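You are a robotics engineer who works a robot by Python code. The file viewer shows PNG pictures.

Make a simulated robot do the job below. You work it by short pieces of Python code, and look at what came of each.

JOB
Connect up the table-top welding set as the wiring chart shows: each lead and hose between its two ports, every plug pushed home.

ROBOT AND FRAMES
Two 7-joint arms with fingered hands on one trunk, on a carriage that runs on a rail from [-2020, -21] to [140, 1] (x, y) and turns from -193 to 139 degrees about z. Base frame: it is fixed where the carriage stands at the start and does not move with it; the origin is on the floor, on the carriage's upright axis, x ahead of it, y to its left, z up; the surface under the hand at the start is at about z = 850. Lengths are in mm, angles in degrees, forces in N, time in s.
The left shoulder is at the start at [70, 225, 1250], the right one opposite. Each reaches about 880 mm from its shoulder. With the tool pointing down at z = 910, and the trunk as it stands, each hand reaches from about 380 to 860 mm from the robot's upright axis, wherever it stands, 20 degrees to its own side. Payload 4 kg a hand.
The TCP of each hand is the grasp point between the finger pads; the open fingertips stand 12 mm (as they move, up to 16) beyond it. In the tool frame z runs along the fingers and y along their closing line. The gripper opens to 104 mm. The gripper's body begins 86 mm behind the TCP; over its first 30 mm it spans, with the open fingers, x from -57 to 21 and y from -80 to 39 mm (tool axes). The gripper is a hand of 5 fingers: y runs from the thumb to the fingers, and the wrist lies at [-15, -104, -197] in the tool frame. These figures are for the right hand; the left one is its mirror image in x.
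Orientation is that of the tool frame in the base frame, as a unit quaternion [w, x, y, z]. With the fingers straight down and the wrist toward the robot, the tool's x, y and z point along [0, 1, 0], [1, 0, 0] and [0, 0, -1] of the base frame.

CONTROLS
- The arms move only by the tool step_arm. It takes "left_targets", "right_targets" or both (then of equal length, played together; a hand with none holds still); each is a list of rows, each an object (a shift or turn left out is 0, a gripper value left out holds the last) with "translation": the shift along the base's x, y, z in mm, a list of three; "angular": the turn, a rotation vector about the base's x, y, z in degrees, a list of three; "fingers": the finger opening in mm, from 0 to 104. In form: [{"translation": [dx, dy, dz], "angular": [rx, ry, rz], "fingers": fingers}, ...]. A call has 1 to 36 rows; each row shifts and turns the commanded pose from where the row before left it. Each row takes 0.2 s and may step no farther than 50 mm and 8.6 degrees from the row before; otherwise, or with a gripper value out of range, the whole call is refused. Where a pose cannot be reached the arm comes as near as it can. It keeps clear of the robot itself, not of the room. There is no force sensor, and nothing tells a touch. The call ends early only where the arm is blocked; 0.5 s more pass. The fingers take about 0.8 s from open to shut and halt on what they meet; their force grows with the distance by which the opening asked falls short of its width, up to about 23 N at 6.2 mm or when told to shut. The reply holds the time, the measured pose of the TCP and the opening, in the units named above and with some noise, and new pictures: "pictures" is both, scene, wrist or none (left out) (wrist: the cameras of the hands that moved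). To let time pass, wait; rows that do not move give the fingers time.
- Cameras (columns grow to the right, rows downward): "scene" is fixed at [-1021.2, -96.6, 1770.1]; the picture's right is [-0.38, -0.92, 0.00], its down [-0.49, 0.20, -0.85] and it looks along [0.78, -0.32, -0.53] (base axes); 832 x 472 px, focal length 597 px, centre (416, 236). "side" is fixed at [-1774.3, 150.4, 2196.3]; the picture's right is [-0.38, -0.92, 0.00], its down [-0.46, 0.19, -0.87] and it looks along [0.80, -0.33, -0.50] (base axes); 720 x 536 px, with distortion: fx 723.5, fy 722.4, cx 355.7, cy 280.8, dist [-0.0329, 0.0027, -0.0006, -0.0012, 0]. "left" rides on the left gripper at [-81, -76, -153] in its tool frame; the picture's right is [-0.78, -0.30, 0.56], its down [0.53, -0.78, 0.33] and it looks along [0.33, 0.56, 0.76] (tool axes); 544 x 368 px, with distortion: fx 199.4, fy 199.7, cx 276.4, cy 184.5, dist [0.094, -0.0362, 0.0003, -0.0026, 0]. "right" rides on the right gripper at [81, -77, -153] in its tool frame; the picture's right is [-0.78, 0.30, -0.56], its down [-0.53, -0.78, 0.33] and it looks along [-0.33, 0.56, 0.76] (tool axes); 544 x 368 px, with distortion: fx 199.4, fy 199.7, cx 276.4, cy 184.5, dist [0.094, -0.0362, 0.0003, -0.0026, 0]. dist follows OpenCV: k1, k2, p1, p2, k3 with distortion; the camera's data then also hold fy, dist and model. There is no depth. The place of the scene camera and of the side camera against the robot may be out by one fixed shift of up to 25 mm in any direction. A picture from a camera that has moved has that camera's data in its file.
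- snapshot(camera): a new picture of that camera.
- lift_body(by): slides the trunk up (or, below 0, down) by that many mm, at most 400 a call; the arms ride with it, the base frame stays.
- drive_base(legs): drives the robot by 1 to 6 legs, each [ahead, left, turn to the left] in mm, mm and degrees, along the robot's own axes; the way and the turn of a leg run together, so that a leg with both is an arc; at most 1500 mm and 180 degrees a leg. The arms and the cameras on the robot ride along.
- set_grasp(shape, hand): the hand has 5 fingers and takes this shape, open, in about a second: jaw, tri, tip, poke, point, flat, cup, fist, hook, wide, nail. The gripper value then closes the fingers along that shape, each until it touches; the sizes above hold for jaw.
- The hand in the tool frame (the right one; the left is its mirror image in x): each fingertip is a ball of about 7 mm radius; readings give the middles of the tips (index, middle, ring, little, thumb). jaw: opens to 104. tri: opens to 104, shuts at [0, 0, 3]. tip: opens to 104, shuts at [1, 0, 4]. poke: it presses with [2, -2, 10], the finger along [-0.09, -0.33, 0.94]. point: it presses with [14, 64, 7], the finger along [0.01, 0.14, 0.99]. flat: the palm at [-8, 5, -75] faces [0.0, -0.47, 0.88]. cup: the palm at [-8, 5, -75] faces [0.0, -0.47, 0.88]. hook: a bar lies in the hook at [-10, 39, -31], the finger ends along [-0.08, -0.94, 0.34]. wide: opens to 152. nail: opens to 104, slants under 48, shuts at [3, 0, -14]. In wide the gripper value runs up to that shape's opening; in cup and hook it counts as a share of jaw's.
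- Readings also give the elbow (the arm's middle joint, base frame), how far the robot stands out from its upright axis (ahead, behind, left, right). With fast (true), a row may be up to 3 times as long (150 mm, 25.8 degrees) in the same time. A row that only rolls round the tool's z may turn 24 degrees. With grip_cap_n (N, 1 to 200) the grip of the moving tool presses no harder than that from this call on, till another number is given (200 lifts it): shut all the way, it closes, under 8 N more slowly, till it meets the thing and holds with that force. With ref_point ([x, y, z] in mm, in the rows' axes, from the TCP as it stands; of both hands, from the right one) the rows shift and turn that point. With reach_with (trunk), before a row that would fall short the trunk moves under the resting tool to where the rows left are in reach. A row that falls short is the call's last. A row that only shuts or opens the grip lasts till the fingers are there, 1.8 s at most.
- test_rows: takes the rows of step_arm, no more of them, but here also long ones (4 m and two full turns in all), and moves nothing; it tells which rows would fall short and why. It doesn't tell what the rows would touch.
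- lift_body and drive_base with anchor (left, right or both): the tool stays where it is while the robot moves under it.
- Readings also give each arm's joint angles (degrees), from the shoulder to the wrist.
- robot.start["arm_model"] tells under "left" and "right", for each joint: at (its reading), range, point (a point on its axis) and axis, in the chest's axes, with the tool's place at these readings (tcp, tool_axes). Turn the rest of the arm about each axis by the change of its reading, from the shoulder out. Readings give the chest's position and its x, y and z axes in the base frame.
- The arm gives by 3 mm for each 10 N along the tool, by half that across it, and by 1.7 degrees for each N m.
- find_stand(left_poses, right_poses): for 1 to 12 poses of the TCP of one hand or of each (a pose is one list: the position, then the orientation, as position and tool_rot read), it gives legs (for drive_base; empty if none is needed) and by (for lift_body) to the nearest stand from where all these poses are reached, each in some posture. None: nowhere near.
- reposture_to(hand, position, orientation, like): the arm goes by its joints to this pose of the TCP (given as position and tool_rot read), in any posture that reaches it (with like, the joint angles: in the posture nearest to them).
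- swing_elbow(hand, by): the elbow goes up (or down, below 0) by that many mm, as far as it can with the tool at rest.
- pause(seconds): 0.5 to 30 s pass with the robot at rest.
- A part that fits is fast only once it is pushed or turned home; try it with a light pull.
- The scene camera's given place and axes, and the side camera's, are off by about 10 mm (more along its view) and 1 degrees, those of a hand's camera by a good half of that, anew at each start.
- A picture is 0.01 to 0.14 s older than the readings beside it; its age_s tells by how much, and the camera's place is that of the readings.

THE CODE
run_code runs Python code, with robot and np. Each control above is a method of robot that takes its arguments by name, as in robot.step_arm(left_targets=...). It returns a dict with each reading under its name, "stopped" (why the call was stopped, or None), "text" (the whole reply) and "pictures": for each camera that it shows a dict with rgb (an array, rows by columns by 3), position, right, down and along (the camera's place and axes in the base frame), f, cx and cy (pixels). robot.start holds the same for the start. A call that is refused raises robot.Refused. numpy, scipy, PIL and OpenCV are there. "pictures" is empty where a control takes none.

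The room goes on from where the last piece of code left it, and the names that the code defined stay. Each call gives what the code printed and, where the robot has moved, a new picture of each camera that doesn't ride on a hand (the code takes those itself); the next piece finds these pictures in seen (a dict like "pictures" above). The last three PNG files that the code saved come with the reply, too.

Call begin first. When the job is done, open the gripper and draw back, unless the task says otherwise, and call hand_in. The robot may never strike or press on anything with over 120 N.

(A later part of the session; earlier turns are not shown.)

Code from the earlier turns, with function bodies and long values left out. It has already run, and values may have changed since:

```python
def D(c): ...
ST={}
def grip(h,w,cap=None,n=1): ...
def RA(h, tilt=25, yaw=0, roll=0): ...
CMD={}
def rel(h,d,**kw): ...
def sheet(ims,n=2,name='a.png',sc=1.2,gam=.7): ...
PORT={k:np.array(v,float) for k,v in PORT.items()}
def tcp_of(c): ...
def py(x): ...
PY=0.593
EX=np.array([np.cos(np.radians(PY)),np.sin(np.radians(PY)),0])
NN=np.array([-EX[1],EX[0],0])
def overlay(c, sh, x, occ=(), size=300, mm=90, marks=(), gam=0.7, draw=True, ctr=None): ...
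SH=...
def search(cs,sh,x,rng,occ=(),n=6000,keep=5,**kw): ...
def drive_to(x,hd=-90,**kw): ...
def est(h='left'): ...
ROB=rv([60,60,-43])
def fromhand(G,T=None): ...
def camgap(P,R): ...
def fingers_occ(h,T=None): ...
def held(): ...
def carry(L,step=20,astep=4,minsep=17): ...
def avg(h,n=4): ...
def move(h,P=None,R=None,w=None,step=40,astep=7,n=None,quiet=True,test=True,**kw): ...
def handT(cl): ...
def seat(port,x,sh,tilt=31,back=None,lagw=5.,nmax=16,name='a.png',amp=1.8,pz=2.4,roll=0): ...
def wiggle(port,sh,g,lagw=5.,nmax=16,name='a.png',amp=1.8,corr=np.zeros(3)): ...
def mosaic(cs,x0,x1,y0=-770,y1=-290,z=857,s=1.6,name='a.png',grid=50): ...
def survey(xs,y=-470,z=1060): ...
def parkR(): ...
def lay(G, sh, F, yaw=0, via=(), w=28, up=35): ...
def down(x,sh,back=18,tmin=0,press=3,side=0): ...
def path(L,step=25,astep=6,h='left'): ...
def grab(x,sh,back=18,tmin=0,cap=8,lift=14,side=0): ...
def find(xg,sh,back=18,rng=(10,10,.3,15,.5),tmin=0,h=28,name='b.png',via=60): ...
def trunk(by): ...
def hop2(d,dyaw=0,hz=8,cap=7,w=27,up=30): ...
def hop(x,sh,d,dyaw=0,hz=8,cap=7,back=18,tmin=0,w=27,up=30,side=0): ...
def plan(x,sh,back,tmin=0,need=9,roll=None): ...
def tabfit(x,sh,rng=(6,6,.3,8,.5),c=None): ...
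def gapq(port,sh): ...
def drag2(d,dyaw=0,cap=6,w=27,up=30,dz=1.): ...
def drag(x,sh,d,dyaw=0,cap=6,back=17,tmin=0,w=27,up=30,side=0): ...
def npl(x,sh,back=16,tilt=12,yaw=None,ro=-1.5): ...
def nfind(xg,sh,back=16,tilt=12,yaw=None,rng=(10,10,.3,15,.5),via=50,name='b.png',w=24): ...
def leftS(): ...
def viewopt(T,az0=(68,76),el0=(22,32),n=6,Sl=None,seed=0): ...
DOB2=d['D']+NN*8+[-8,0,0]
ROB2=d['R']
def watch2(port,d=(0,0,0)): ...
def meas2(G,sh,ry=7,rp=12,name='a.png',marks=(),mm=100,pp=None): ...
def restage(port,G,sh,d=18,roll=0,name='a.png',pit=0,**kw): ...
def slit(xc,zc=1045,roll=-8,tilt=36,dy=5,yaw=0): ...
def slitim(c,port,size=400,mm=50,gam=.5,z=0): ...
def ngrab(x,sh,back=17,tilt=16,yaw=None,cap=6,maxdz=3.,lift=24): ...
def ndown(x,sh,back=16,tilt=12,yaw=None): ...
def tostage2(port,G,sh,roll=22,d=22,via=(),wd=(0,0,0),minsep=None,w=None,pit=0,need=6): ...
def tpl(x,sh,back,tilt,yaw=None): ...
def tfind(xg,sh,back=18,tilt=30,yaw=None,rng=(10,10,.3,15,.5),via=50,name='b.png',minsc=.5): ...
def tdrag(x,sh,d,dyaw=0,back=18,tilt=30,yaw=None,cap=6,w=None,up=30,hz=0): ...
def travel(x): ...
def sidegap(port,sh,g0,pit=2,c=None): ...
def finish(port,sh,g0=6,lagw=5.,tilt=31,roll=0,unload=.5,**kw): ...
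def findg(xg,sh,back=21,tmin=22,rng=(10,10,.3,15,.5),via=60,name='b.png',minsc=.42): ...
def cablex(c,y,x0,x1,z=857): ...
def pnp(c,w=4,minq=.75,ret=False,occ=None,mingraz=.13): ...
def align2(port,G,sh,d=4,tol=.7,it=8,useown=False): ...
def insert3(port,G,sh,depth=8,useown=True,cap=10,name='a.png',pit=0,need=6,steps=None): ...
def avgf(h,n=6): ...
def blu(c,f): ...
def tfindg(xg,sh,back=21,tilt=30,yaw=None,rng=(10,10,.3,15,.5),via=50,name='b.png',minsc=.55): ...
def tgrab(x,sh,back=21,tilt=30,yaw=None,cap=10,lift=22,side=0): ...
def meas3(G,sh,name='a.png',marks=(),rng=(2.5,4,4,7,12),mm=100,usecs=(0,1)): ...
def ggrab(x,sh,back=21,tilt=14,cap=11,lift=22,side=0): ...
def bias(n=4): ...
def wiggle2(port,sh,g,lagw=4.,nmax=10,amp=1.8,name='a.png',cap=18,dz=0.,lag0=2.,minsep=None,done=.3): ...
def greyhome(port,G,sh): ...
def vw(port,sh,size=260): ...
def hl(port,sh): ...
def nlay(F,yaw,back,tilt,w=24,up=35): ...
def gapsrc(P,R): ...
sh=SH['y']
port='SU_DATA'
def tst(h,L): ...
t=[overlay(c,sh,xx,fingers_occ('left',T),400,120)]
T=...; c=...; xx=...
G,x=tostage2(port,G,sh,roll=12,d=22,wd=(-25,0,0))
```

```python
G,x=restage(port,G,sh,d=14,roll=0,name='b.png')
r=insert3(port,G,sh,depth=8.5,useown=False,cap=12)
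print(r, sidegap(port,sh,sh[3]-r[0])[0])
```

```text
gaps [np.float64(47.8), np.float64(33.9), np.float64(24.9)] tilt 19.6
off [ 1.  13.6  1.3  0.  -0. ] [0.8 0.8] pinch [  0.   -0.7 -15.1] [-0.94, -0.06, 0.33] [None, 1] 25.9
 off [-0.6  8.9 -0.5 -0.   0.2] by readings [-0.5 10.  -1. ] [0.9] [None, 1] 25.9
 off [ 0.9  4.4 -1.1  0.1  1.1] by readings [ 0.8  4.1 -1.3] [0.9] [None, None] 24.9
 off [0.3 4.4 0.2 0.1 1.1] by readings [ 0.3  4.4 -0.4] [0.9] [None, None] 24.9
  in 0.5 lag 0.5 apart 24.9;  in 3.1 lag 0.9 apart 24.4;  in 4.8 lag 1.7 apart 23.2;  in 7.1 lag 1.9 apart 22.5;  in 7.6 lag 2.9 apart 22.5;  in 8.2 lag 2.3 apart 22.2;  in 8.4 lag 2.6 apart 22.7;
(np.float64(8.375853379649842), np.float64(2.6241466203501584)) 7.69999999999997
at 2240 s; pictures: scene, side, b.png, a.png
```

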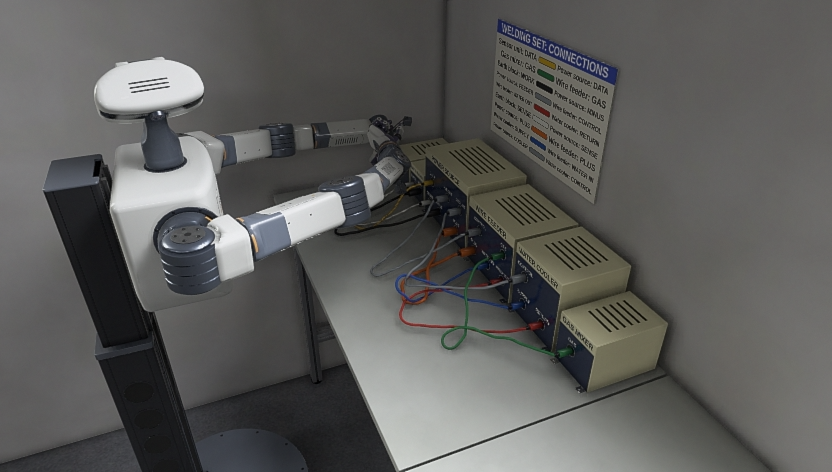

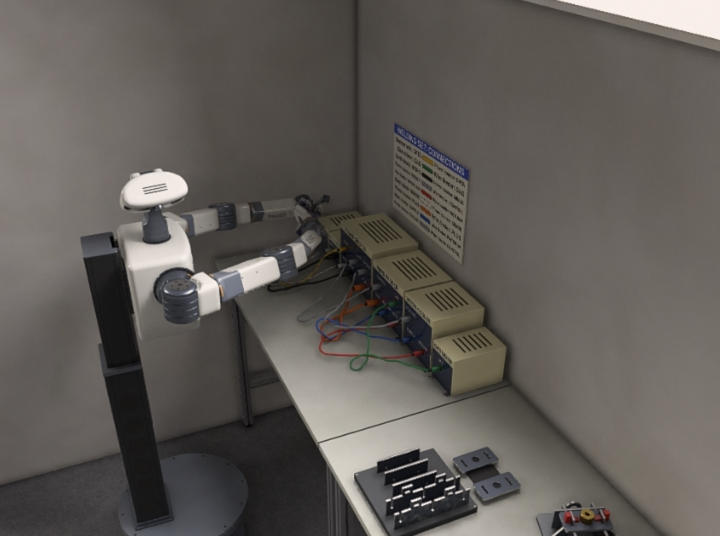

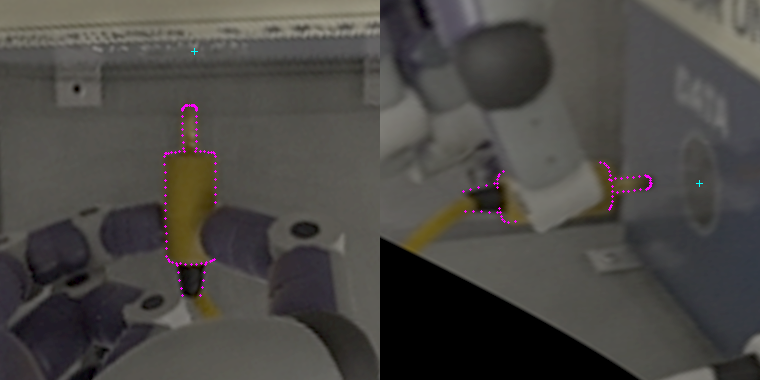

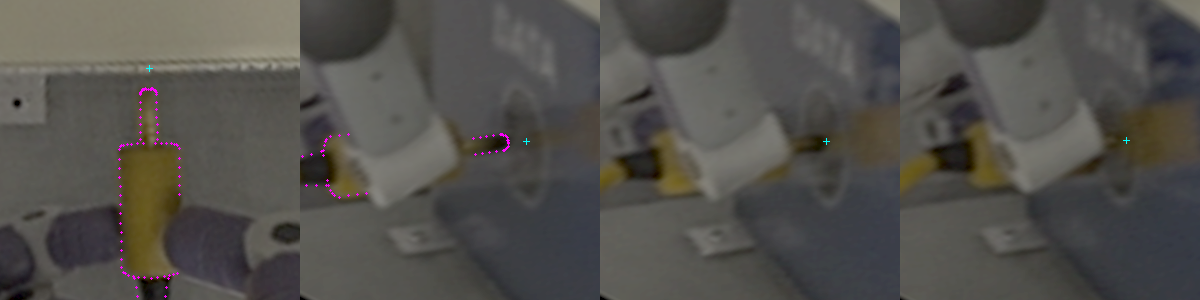

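```python
cs=[pnp(avg('left',3)),pnp(avg('right',3))];occ=fingers_occ('left',tcp_of(cs[0]))
s2=sh.copy();s2[3]=4
xx,_,scs=search(cs,s2,np.r_[PORT[port]+NN*6,PY,0],(1.5,4,2,5,7),occ,n=2500,keep=3);print(xx[:3]-PORT[port],xx[3:],scs,[c.get('nring') for c in cs],held())
sheet([overlay(c,s2,xx,occ,380,66,[PORT[port]],ctr=PORT[port]+NN*16,draw=d,gam=.45) for c in cs for d in(True,False)],4,'a.png',1,gam=1)
```

```text
[0.  6.4 0. ] [ 1.1 -1.8] [0.4 0.9] [None, None] 22.700000000000003
at 2240 s; pictures: a.png
```

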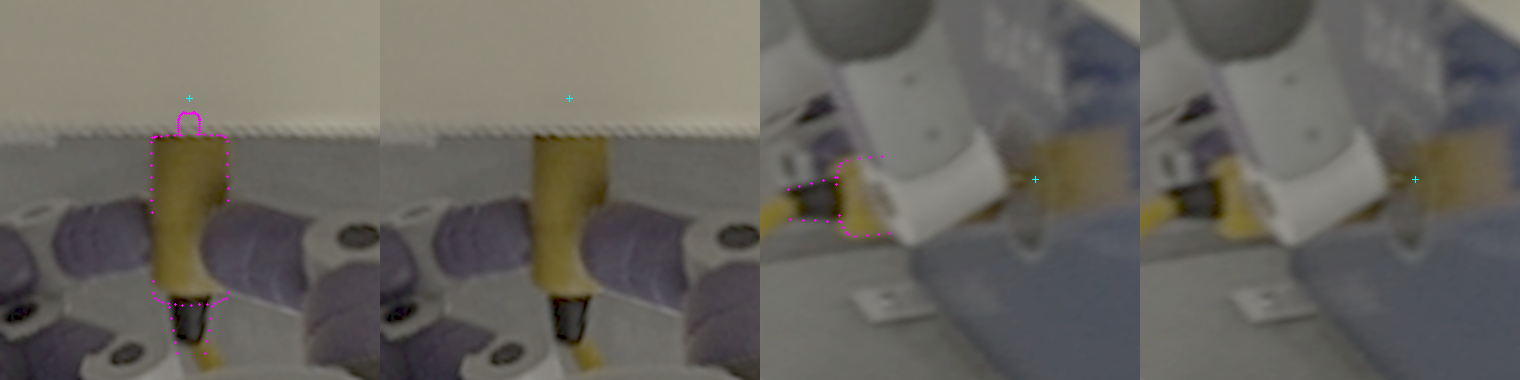

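```python
grip('left',0,cap=14);t=[];g=6.4
c0=CMD['left'][0].copy();p0=est()
for s_,wx,wz in [(.8,1,.6),(1.6,-1,-.6),(2.2,.8,-.6),(2.6,-.8,.6),(2.8,0,0)]:
    move('left',c0-NN*s_+EX*wx+[0,0,wz],test=False,step=3);g,xx,c,s=sidegap(port,sh,g,pit=0);adv=(p0-est())@NN
    print(round(adv,1),'lag',round(s_-adv,1),round(g,1),xx[4],round(held(),1),round(s,2));t.append(overlay(c,sh,xx,(),300,66,[PORT[port]],draw=False,ctr=PORT[port]+NN*18,gam=.5))
    if held()<20.5: break
sheet(t,5,'a.png',1,gam=1)
```

```text
0.2 lag 0.6 4.8 -1.5 23.2 0.78
-0.6 lag 2.2 5.6 0.0 23.2 0.75
1.4 lag 0.8 4.0 0.0 22.5 0.78
1.4 lag 1.2 4.1 -1.5 22.5 0.75
1.4 lag 1.4 3.8 -1.5 22.5 0.76
at 2242 s; pictures: scene, side, a.png
```

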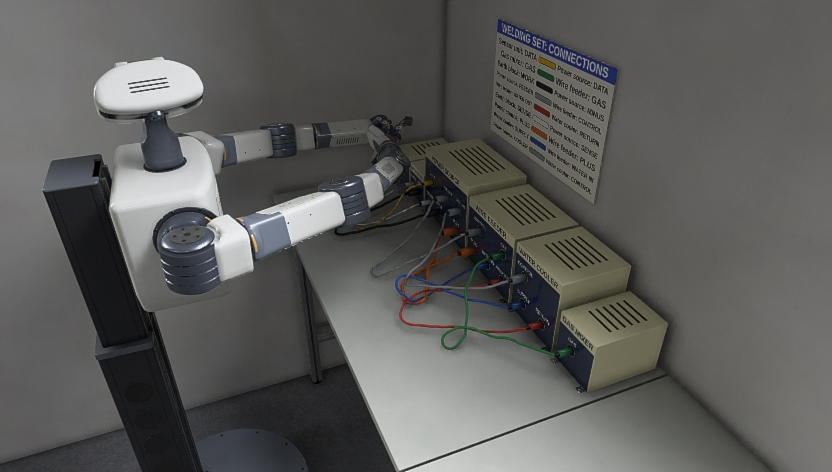

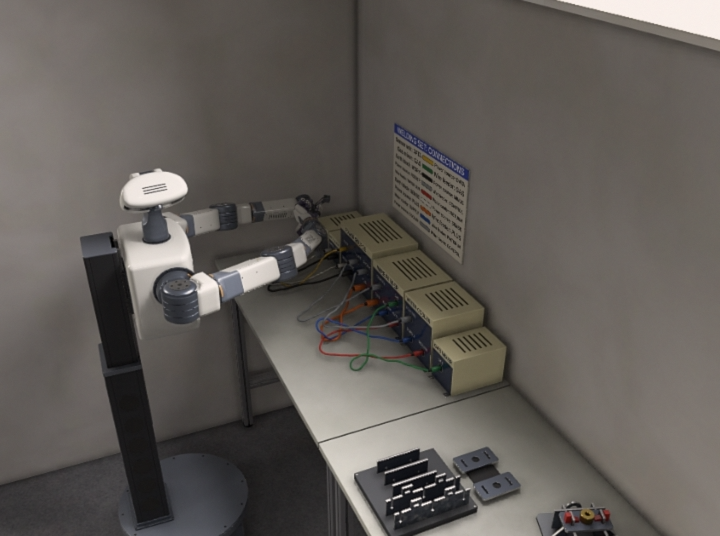

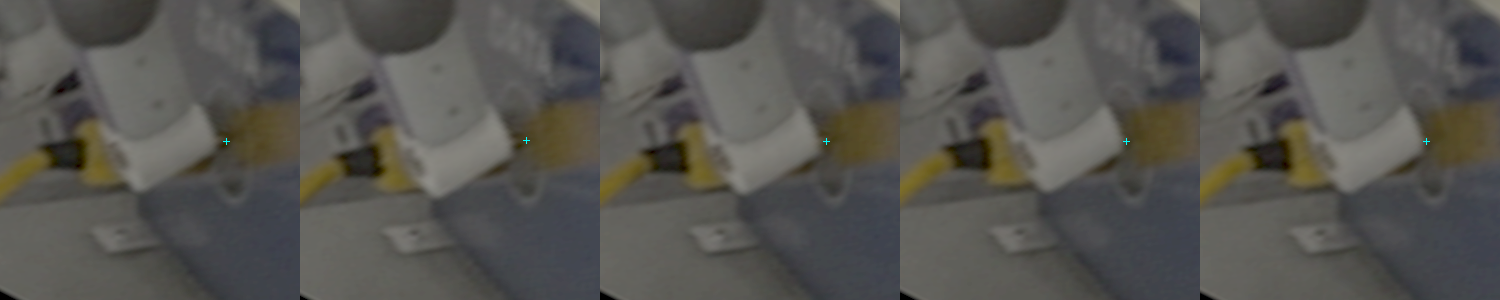

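```python
def release(port,w=30):
    grip('left',w,cap=200);R=CMD['left'][1]
    rel('left',-R[:,2]*22+NN*8,step=8)
    move('left',PORT[port]+[0 if port=='SU_DATA' else 25,70,40],RA('left',30,0),step=15,astep=4)
x=finish(port,sh,g0=4,roll=2,nmax=12,amp=1.9,pz=2.0,unload=2.5)
```

```text
SU_DATA gap 3.7 off [-0.1  3.7  0.3] [ 1.3 -0.8] [0.7 0.8]
gap,lag [(5.5, 1.8), (5.0, 4.3), (4.8, 4.5), (3.8, 4.4), (5.5, 5.6), (4.7, 5.6), (3.3, 4.6), (2.0, 3.6), (0.3, 4.7), (0.8, 4.4), (-0.8, 3.7)] apart 21.3
seated True
SU_DATA gap -2.0 off [-0.4 -2.   0.3] [-0.6  0.4] [0.9 0.9]
at 2268 s; pictures: scene, side, b.png, a.png
```

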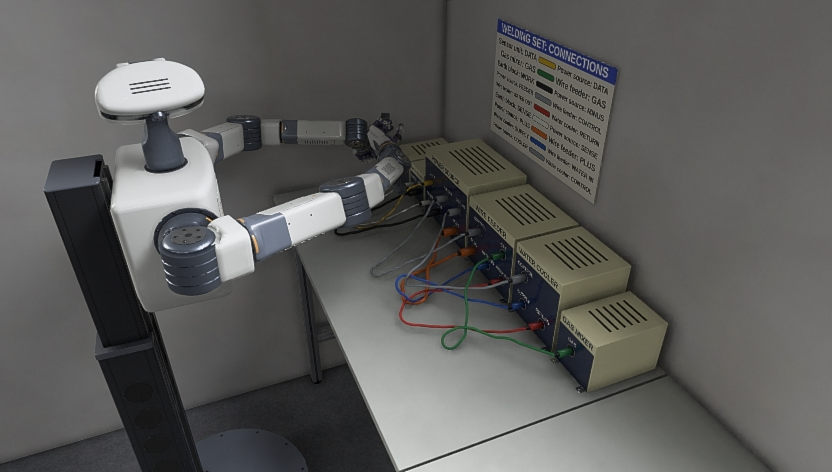

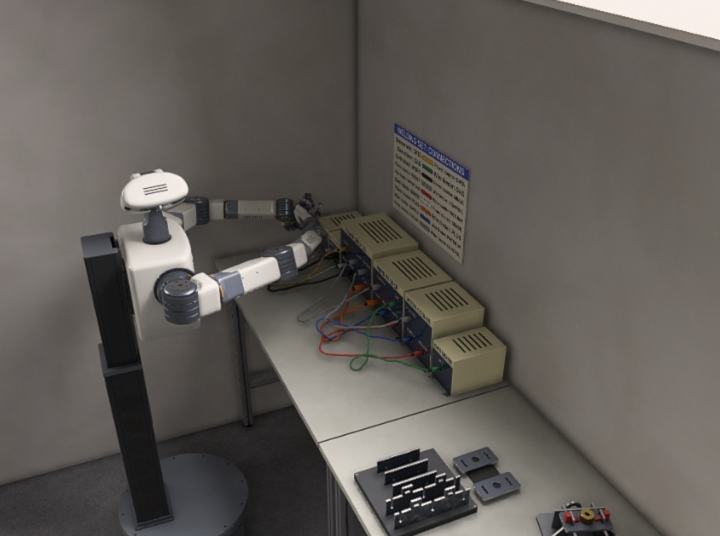

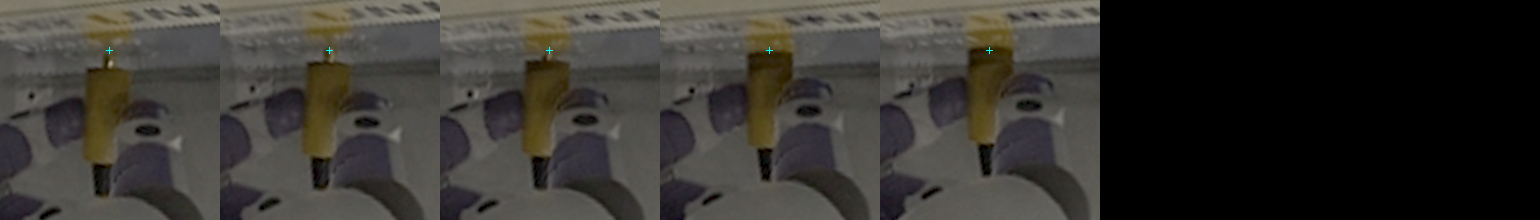

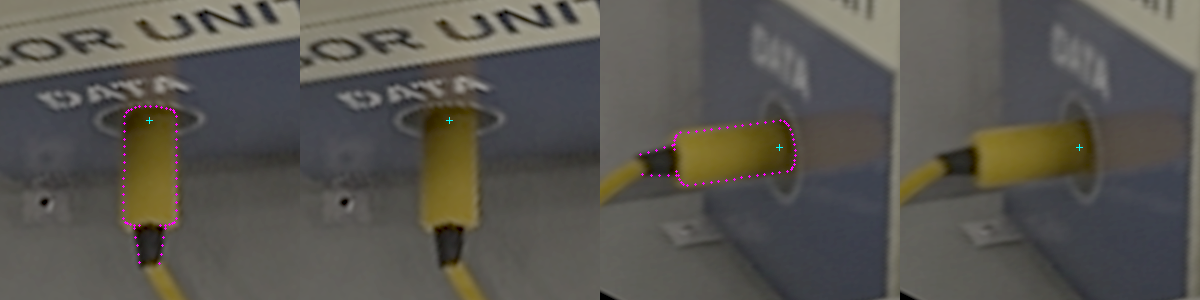

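```python
KIND=dict(SU_DATA='y',PS_DATA='y',EB_SENSE='w',PS_SENSE='w',EB_WORK='p',PS_MINUS='p',PS_PLUS='p',WF_PLUS='p',WF_IN='s',WF_OUT='s',WC_SUPPLY='s',WC_RETURN='s',GM_GAS='s',WF_GAS='s',PS_FEEDER='g',PS_COOLER='g',WF_CONTROL='g',WC_CONTROL='g')
DXL=dict(PS_SENSE=112,PS_PLUS=112,WF_PLUS=105,WC_SUPPLY=-28,WF_OUT=-28,SU_DATA=0)
CK={};RES={}
def check(ports,name='a.png',zl={}):
    x0=ST['robot x, y, heading'][0]
    for p in ports:
        X=PORT[p][0]+DXL.get(p,25);P=np.array([X,py(X)+72,zl.get(p,1015)]);R=RA('left',30,0);assert camgap(P,R)>15
        move('left',P,R,step=25);c=pnp(avg('left',5));CK[p]=[c,None,fingers_occ('left',tcp_of(c))]
    move('left',[min(x0+560,660),-600,1060],RA('left',20,-10),step=30)
    for p in ports[::-1]:
        watch2(p);CK[p][1]=pnp(avg('right',5))
    t=[]
    for p in ports:
        cs=CK[p][:2];s2=SH[KIND[p]].copy();s2[3]=1.
        x,_,scs=search(cs,s2,np.r_[PORT[p],PY,0],(1,4,1,3,5),(),n=2500,keep=3);RES[p]=round(float((x[:3]-PORT[p])@NN),1)
        print(p,'gap',RES[p],x[:3]-PORT[p],x[3:],scs,[c.get('nring') for c in cs])
        t+=[overlay(c,s2,x,(),280,80,[PORT[p]],draw=d,gam=.55) for c in cs for d in(True,False)]
    sheet(t,4,name,1,gam=1)
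move('left',PORT['SU_DATA']+[-10,110,110],RA('left',25,0),step=20)
p=CMD['right'][0];move('right',p+[-70,50,0]);move('right',[200,-560,1200],ROB)
check(['EB_SENSE','EB_WORK'])
```

```text
EB_SENSE gap -1.9 [-0.5 -1.9 -0.9] [-0.1  0.3] [0.6 0.5] [2, 1]
EB_WORK gap -0.6 [ 0.6 -0.5 -0.4] [0.8 1. ] [0.9 0.9] [2, 2]
at 2279 s; pictures: scene, side, a.png
```

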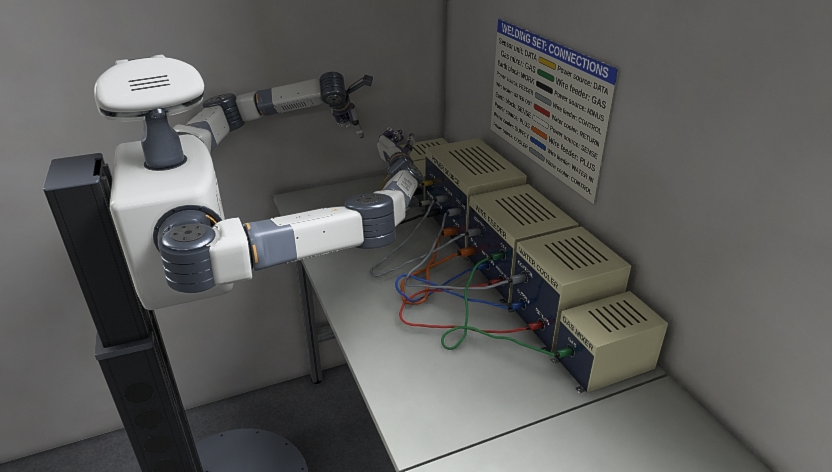

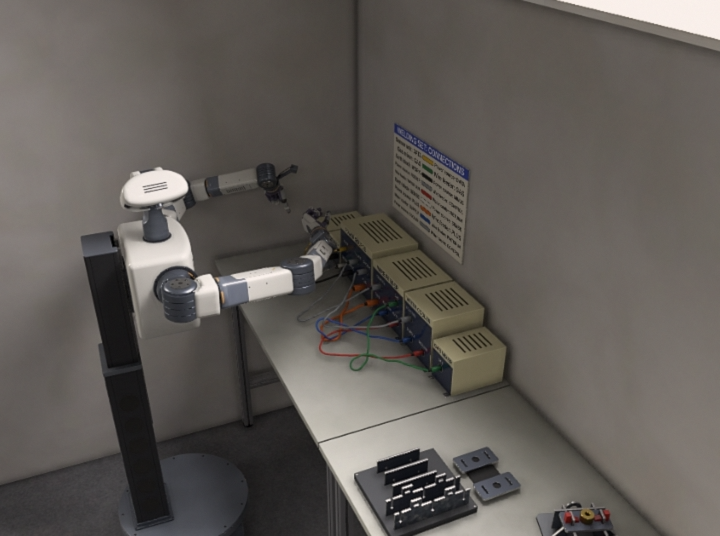

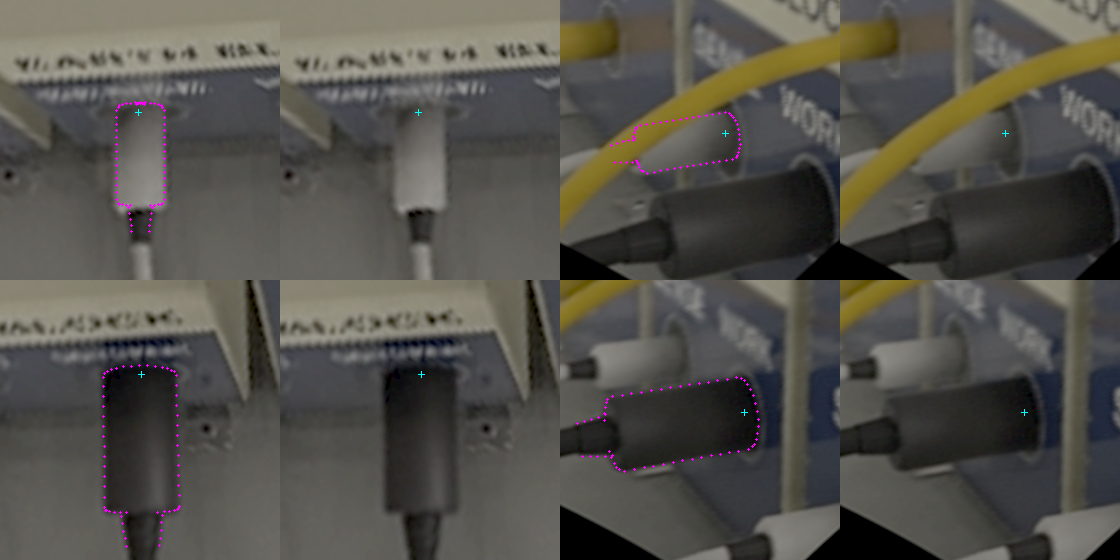

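```python
travel(-20)
check(['PS_SENSE','PS_DATA','PS_MINUS','PS_FEEDER'])
```

```text
None [ 199.  -559.8 1199.4] [93.0, 34.2, -101.7, 118.2, -47.7, -38.5, 53.9] [-276.0, -349.9, 1211.9]
drive None [-27.9, -2.1, -91.4] [ 407.9 -574.7 1078.4] [  37.1 -561.8 1201. ]
PS_SENSE gap -0.7 [-0.1 -0.7  1.1] [-0.1  2.6] [0.7 0.6] [2, 3]
PS_DATA gap -1.4 [-0.9 -1.4  0.5] [0.1 0.6] [0.8 1. ] [2, 1]
PS_MINUS gap -0.2 [-0.2 -0.2  0.8] [0.1 1.4] [0.8 0.8] [2, 5]
PS_FEEDER gap -1.3 [-0.2 -1.3  0.6] [0.2 1.6] [0.7 0.6] [3, 1]
at 2302 s; pictures: scene, side, a.png
```

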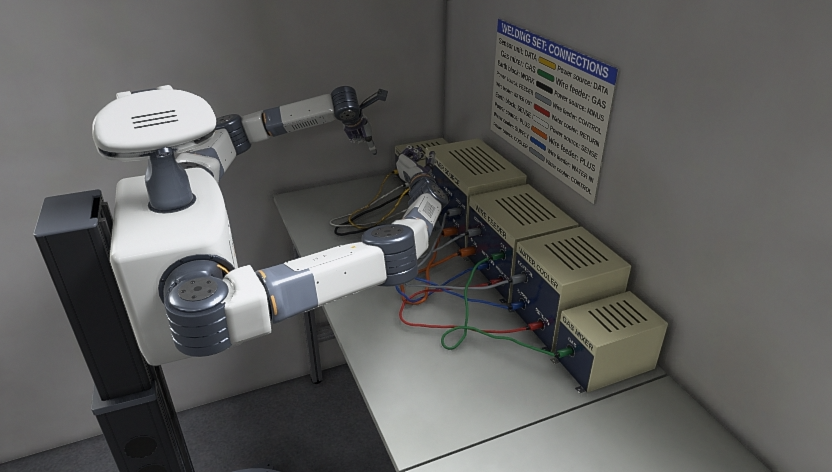

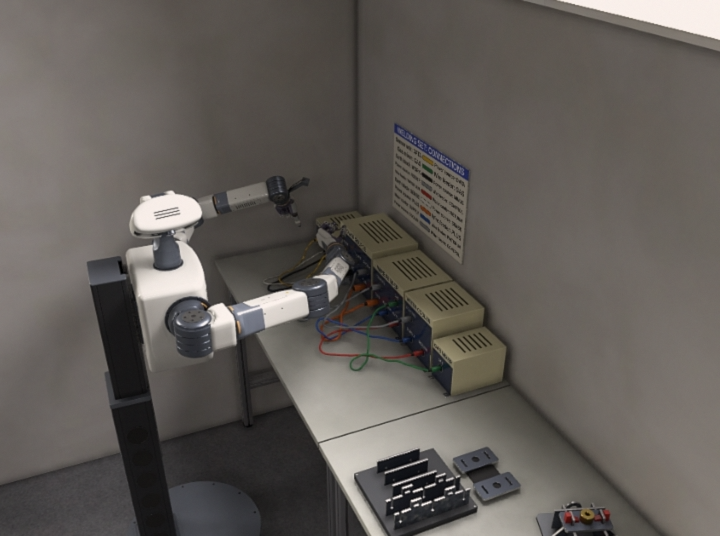

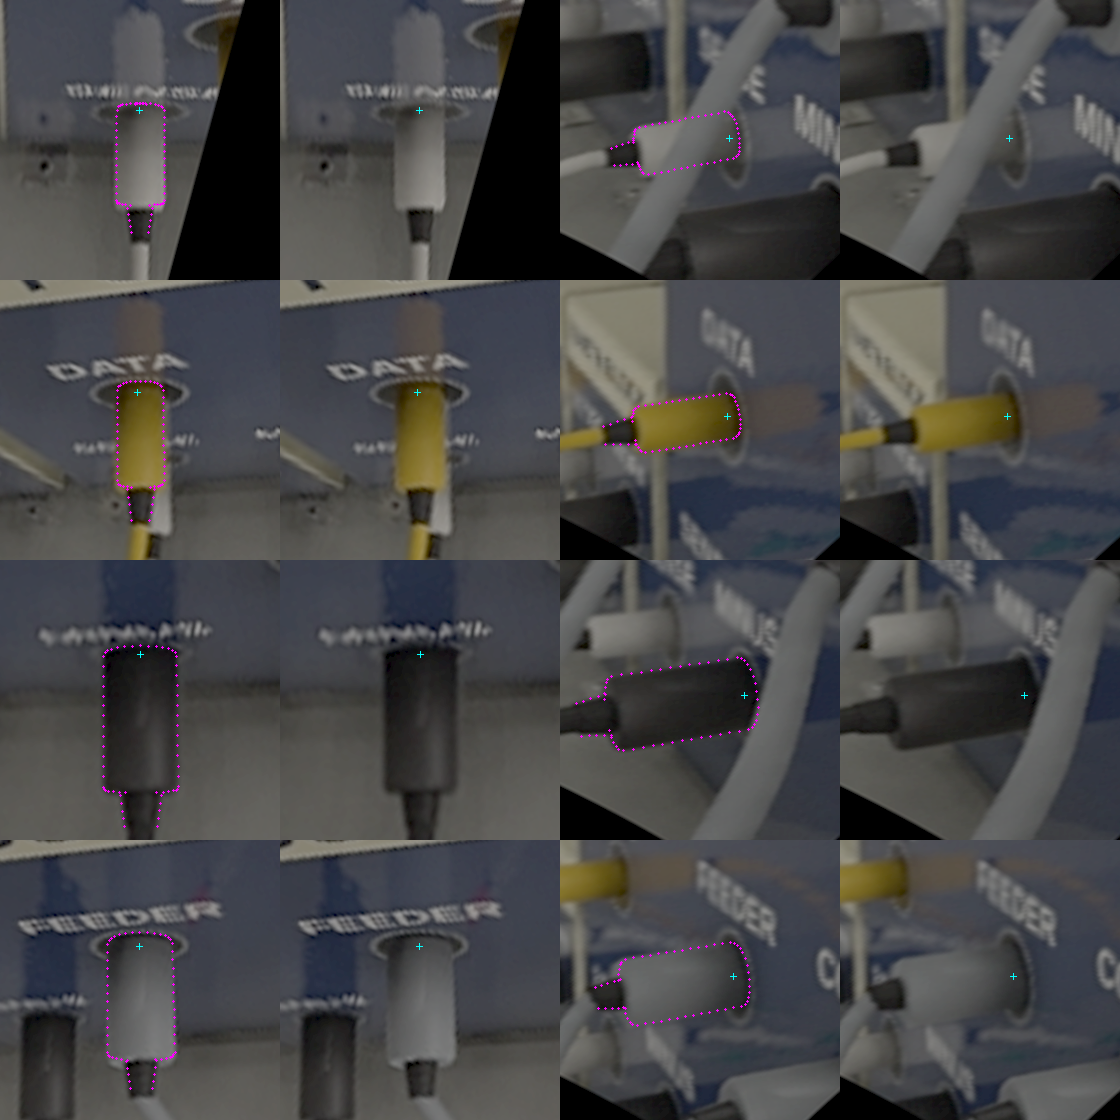

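```python
travel(-220)
check(['PS_PLUS','PS_COOLER','WF_PLUS','WF_CONTROL'])
```

```text
None [  32.9 -559.2 1199.1] [96.6, 35.2, -103.0, 119.4, -46.1, -38.7, 55.0] [-435.5, -347.1, 1210.1]
drive None [-212.9, 1.6, -91.5] [ 214.5 -572.4 1078.3] [-158.4 -562.  1199.9]
PS_PLUS gap -0.5 [-0.2 -0.5  0. ] [1.1 0.2] [0.9 0.7] [3, 3]
PS_COOLER gap -1.2 [-0.6 -1.2  0.3] [-0.2  0.8] [0.7 0.7] [3, 1]
WF_PLUS gap -0.7 [-0.3 -0.7 -0.6] [-0.1  0.1] [0.9 0.6] [3, 2]
WF_CONTROL gap -1.4 [-0.2 -1.4  0.3] [0. 1.] [0.7 0.7] [3, 1]
at 2327 s; pictures: scene, side, a.png
```

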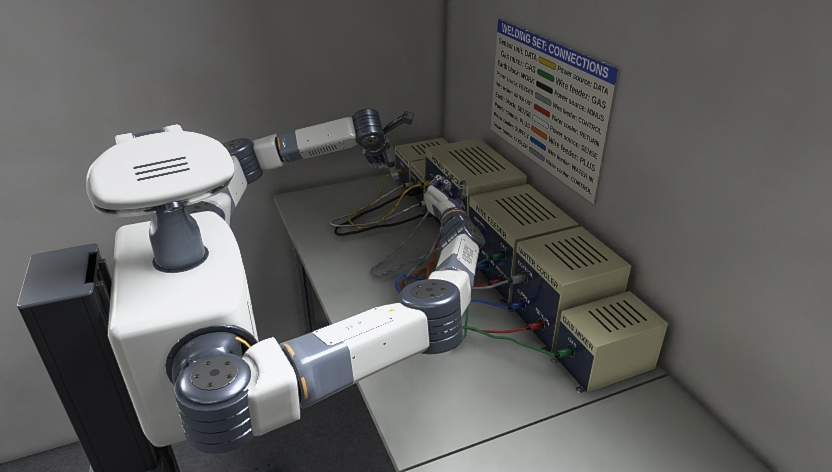

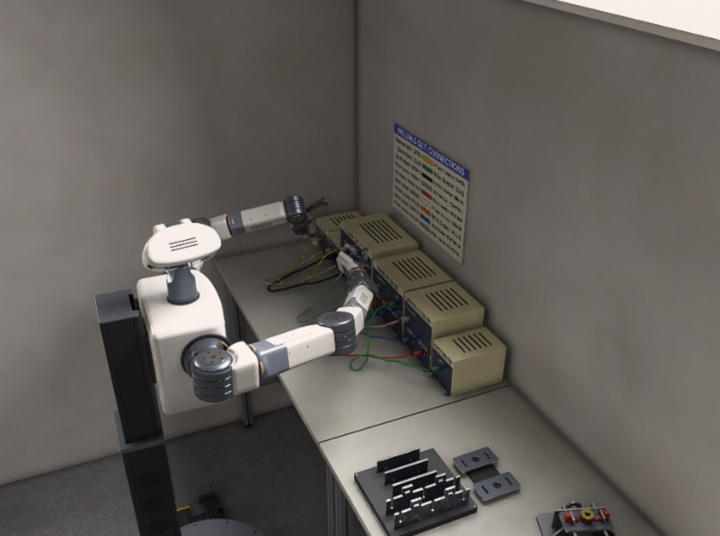

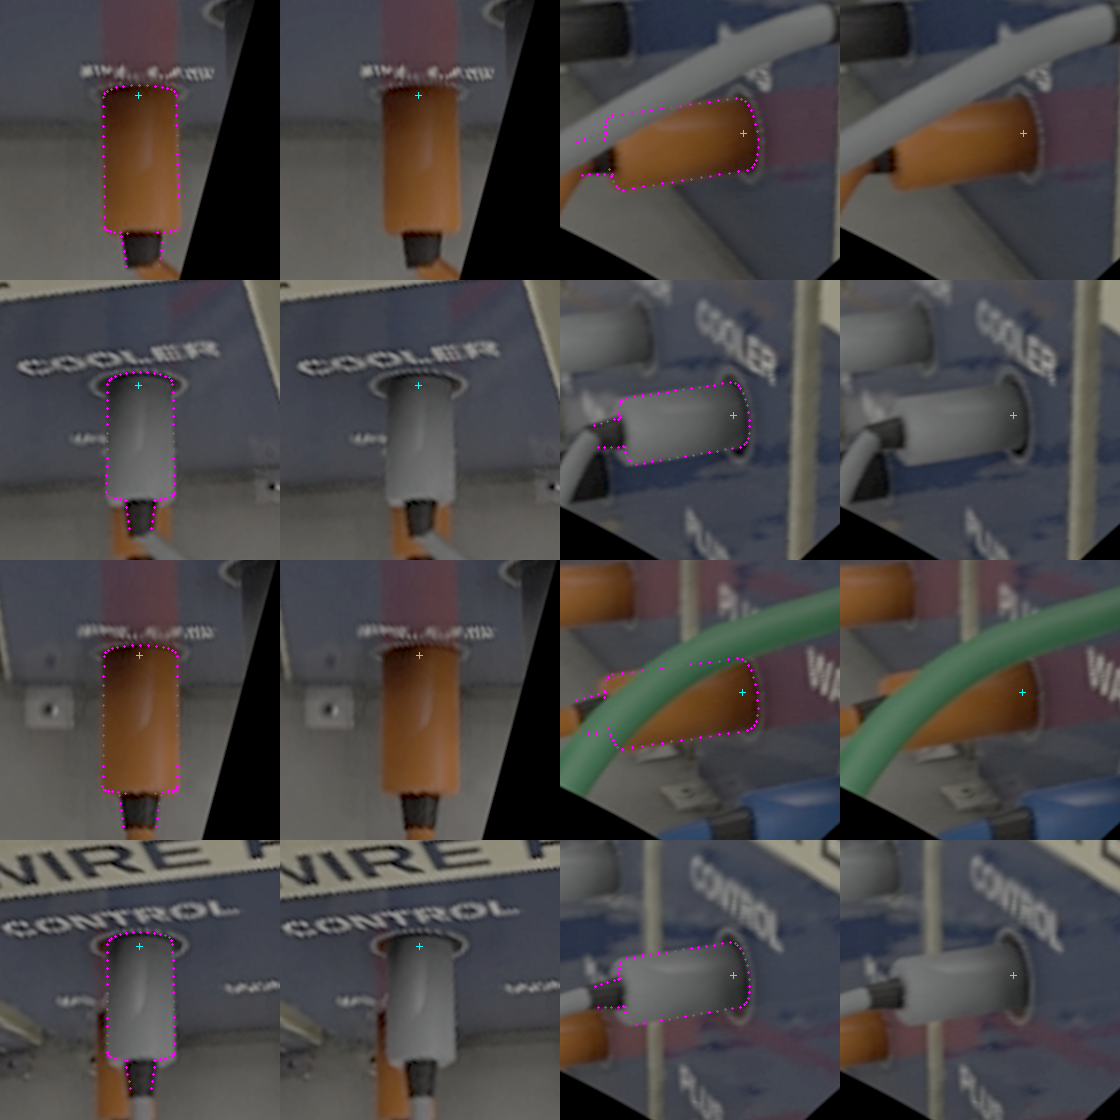

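```python
travel(-420)
check(['WF_IN','WF_GAS','WF_OUT'])
```

```text
None [-153.5 -560.7 1200.3] [94.6, 34.3, -102.3, 119.3, -45.9, -39.0, 53.3] [-625.1, -358.5, 1213.9]
drive None [-424.0, -4.3, -90.7] [   8.9 -565.9 1080.6] [-357.4 -559.9 1198.8]
WF_IN gap -2.0 [ 0.1 -2.   0.5] [0.1 1.3] [0.7 0.5] [3, 3]
WF_GAS gap -2.0 [-0.1 -2.   0.3] [0.8 0.7] [0.8 0.8] [2, 1]
WF_OUT gap -1.5 [-0.1 -1.6  0.4] [-0.3  0.4] [0.8 0.8] [3, 3]
at 2349 s; pictures: scene, side, a.png
```

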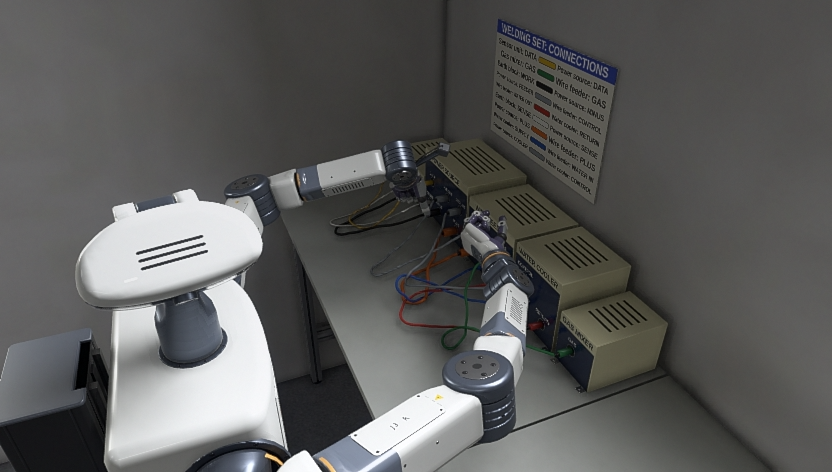

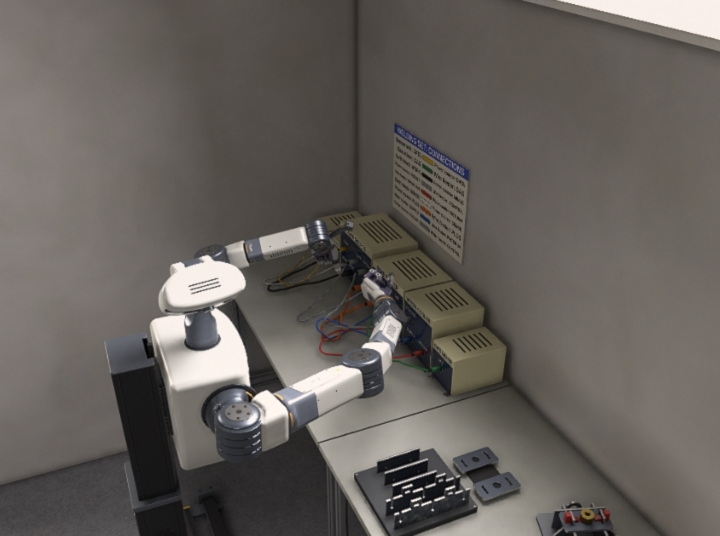

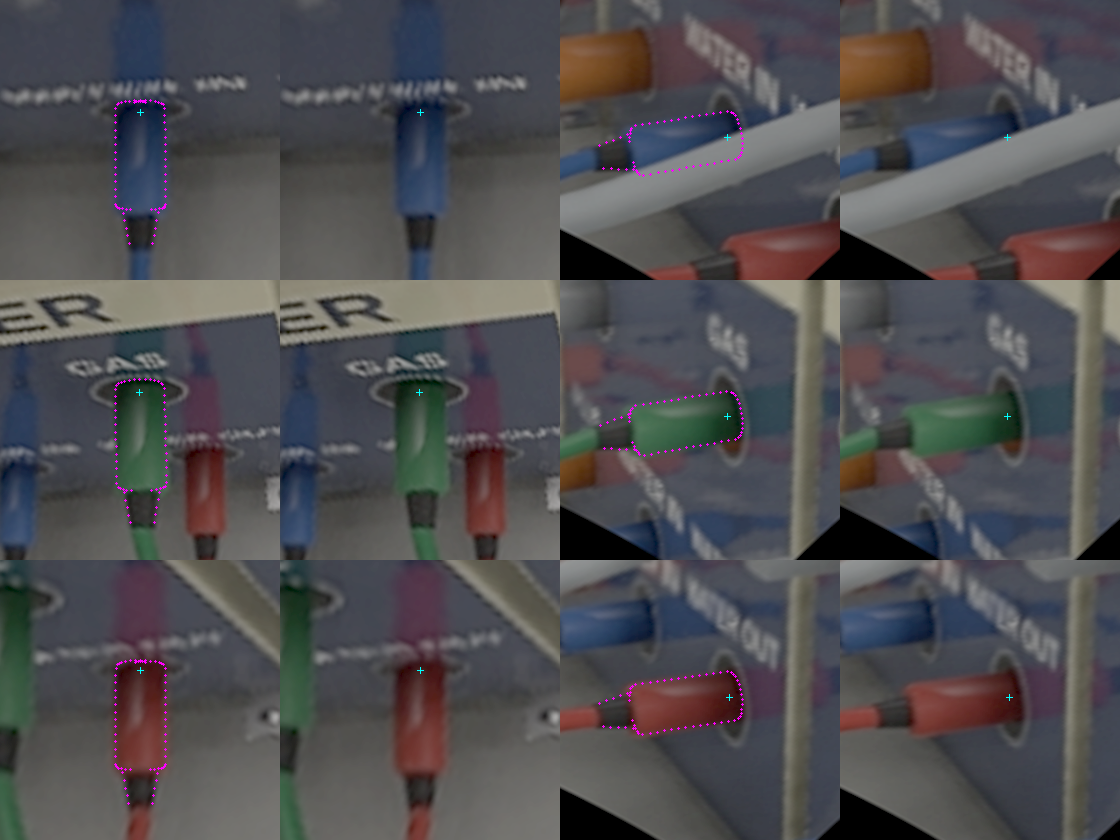

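```python
travel(-590)
check(['WC_CONTROL','WC_SUPPLY','WC_RETURN'])
```

```text
None [-364.2 -559.5 1201.4] [94.0, 34.9, -102.7, 119.9, -46.5, -40.0, 52.6] [-836.9, -356.5, 1212.1]
drive None [-594.0, -6.9, -90.5] [-156.9 -570.4 1082.9] [-529.2 -561.4 1199.6]
WC_CONTROL gap -1.4 [ 0.2 -1.4  0. ] [-0.3  1. ] [0.7 0.7] [4, 1]
WC_SUPPLY gap -1.4 [ 0.5 -1.4  0.1] [0.6 0.3] [0.8 0.8] [2, 2]
WC_RETURN gap -2.0 [ 0.1 -2.   0.5] [-1.5  1.4] [0.8 0.7] [1, 2]
at 2368 s; pictures: scene, side, a.png
```

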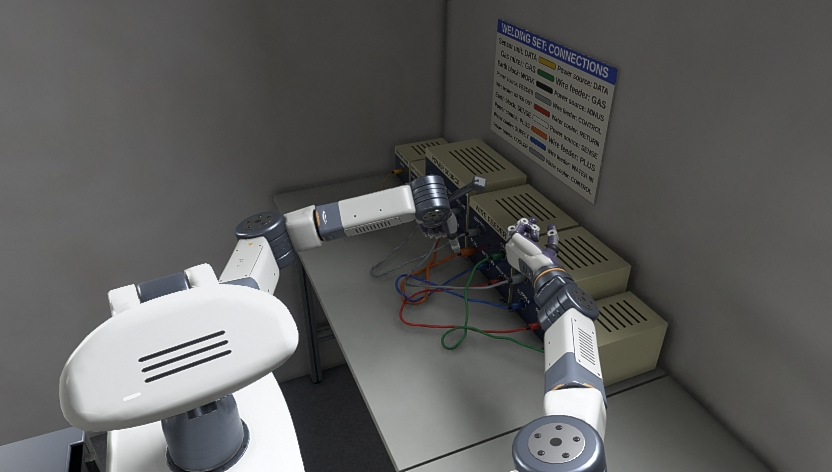

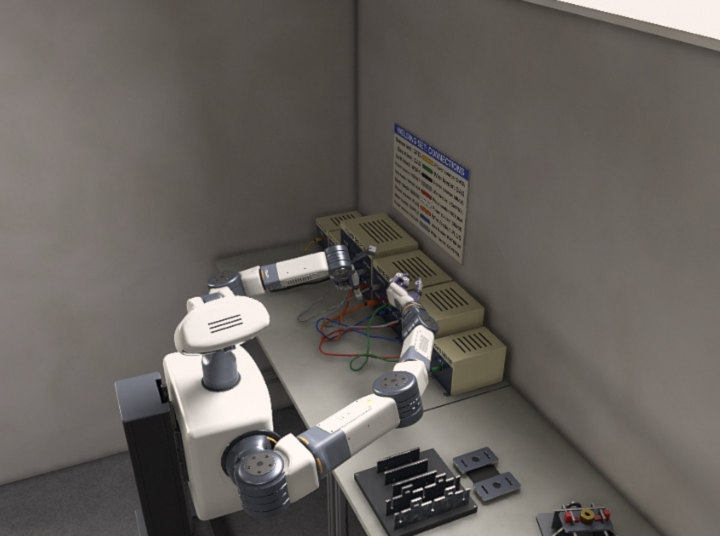

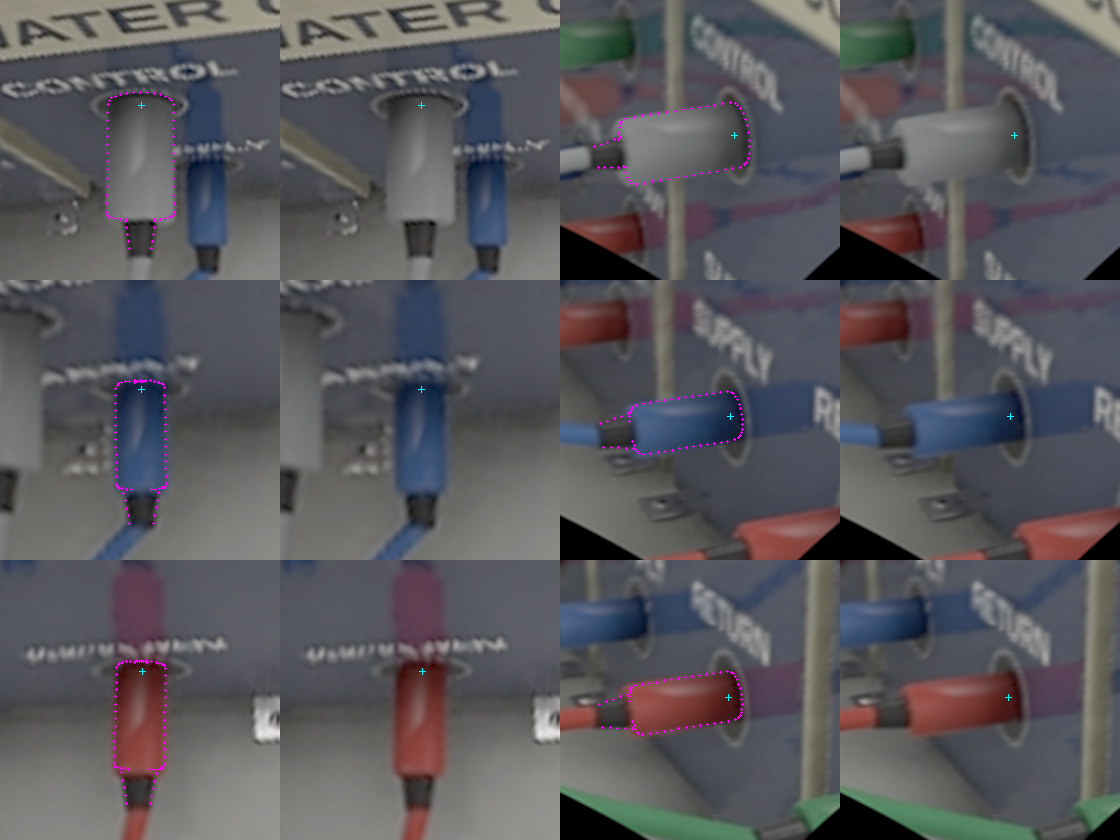

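```python
travel(-720)
check(['GM_GAS'],name='b.png',zl={'GM_GAS':970})
print(RES)
travel(-560);cs=survey([-230,-90],y=-480,z=1090)
travel(-280);cs+=survey([60,200],y=-480,z=1090)
travel(40);cs+=survey([370,540],y=-480,z=1090)
mosaic(cs,-380,760,s=1.4,z=870)
```

```text
None [-533.4 -559.5 1200. ] [96.2, 35.7, -102.9, 120.9, -44.8, -39.8, 53.0] [-1003.6, -360.7, 1212.6]
drive None [-716.6, -9.3, -90.5] [-291.4 -574.3 1079.7] [-660.1 -560.9 1199.1]
GM_GAS gap -1.9 [ 0.1 -1.9  0.6] [-0.4  0.8] [0.8 0.8] [2, 1]
{'EB_SENSE': -1.9, 'EB_WORK': -0.6, 'PS_SENSE': -0.7, 'PS_DATA': -1.4, 'PS_MINUS': -0.2, 'PS_FEEDER': -1.3, 'PS_PLUS': -0.5, 'PS_COOLER': -1.2, 'WF_PLUS': -0.7, 'WF_CONTROL': -1.4, 'WF_IN': -2.0, 'WF_GAS': -2.0, 'WF_OUT': -1.5, 'WC_CONTROL': -1.4, 'WC_SUPPLY': -1.4, 'WC_RETURN': -2.0, 'GM_GAS': -1.9}
drive None [-566.6, -5.1, -91.1] [-129.1 -568.  1080.5] [-509.1 -559.6 1203.5]
drive None [-285.3, -1.8, -90.3] [ 144.  -562.7 1080.3] [-223.9 -556.6 1201.5]
drive None [39.3, 2.4, -90.1] [ 474.2 -567.4 1078.3] [ 105.4 -556.3 1198.7]
at 2409 s; pictures: scene, side, b.png, a.png
```

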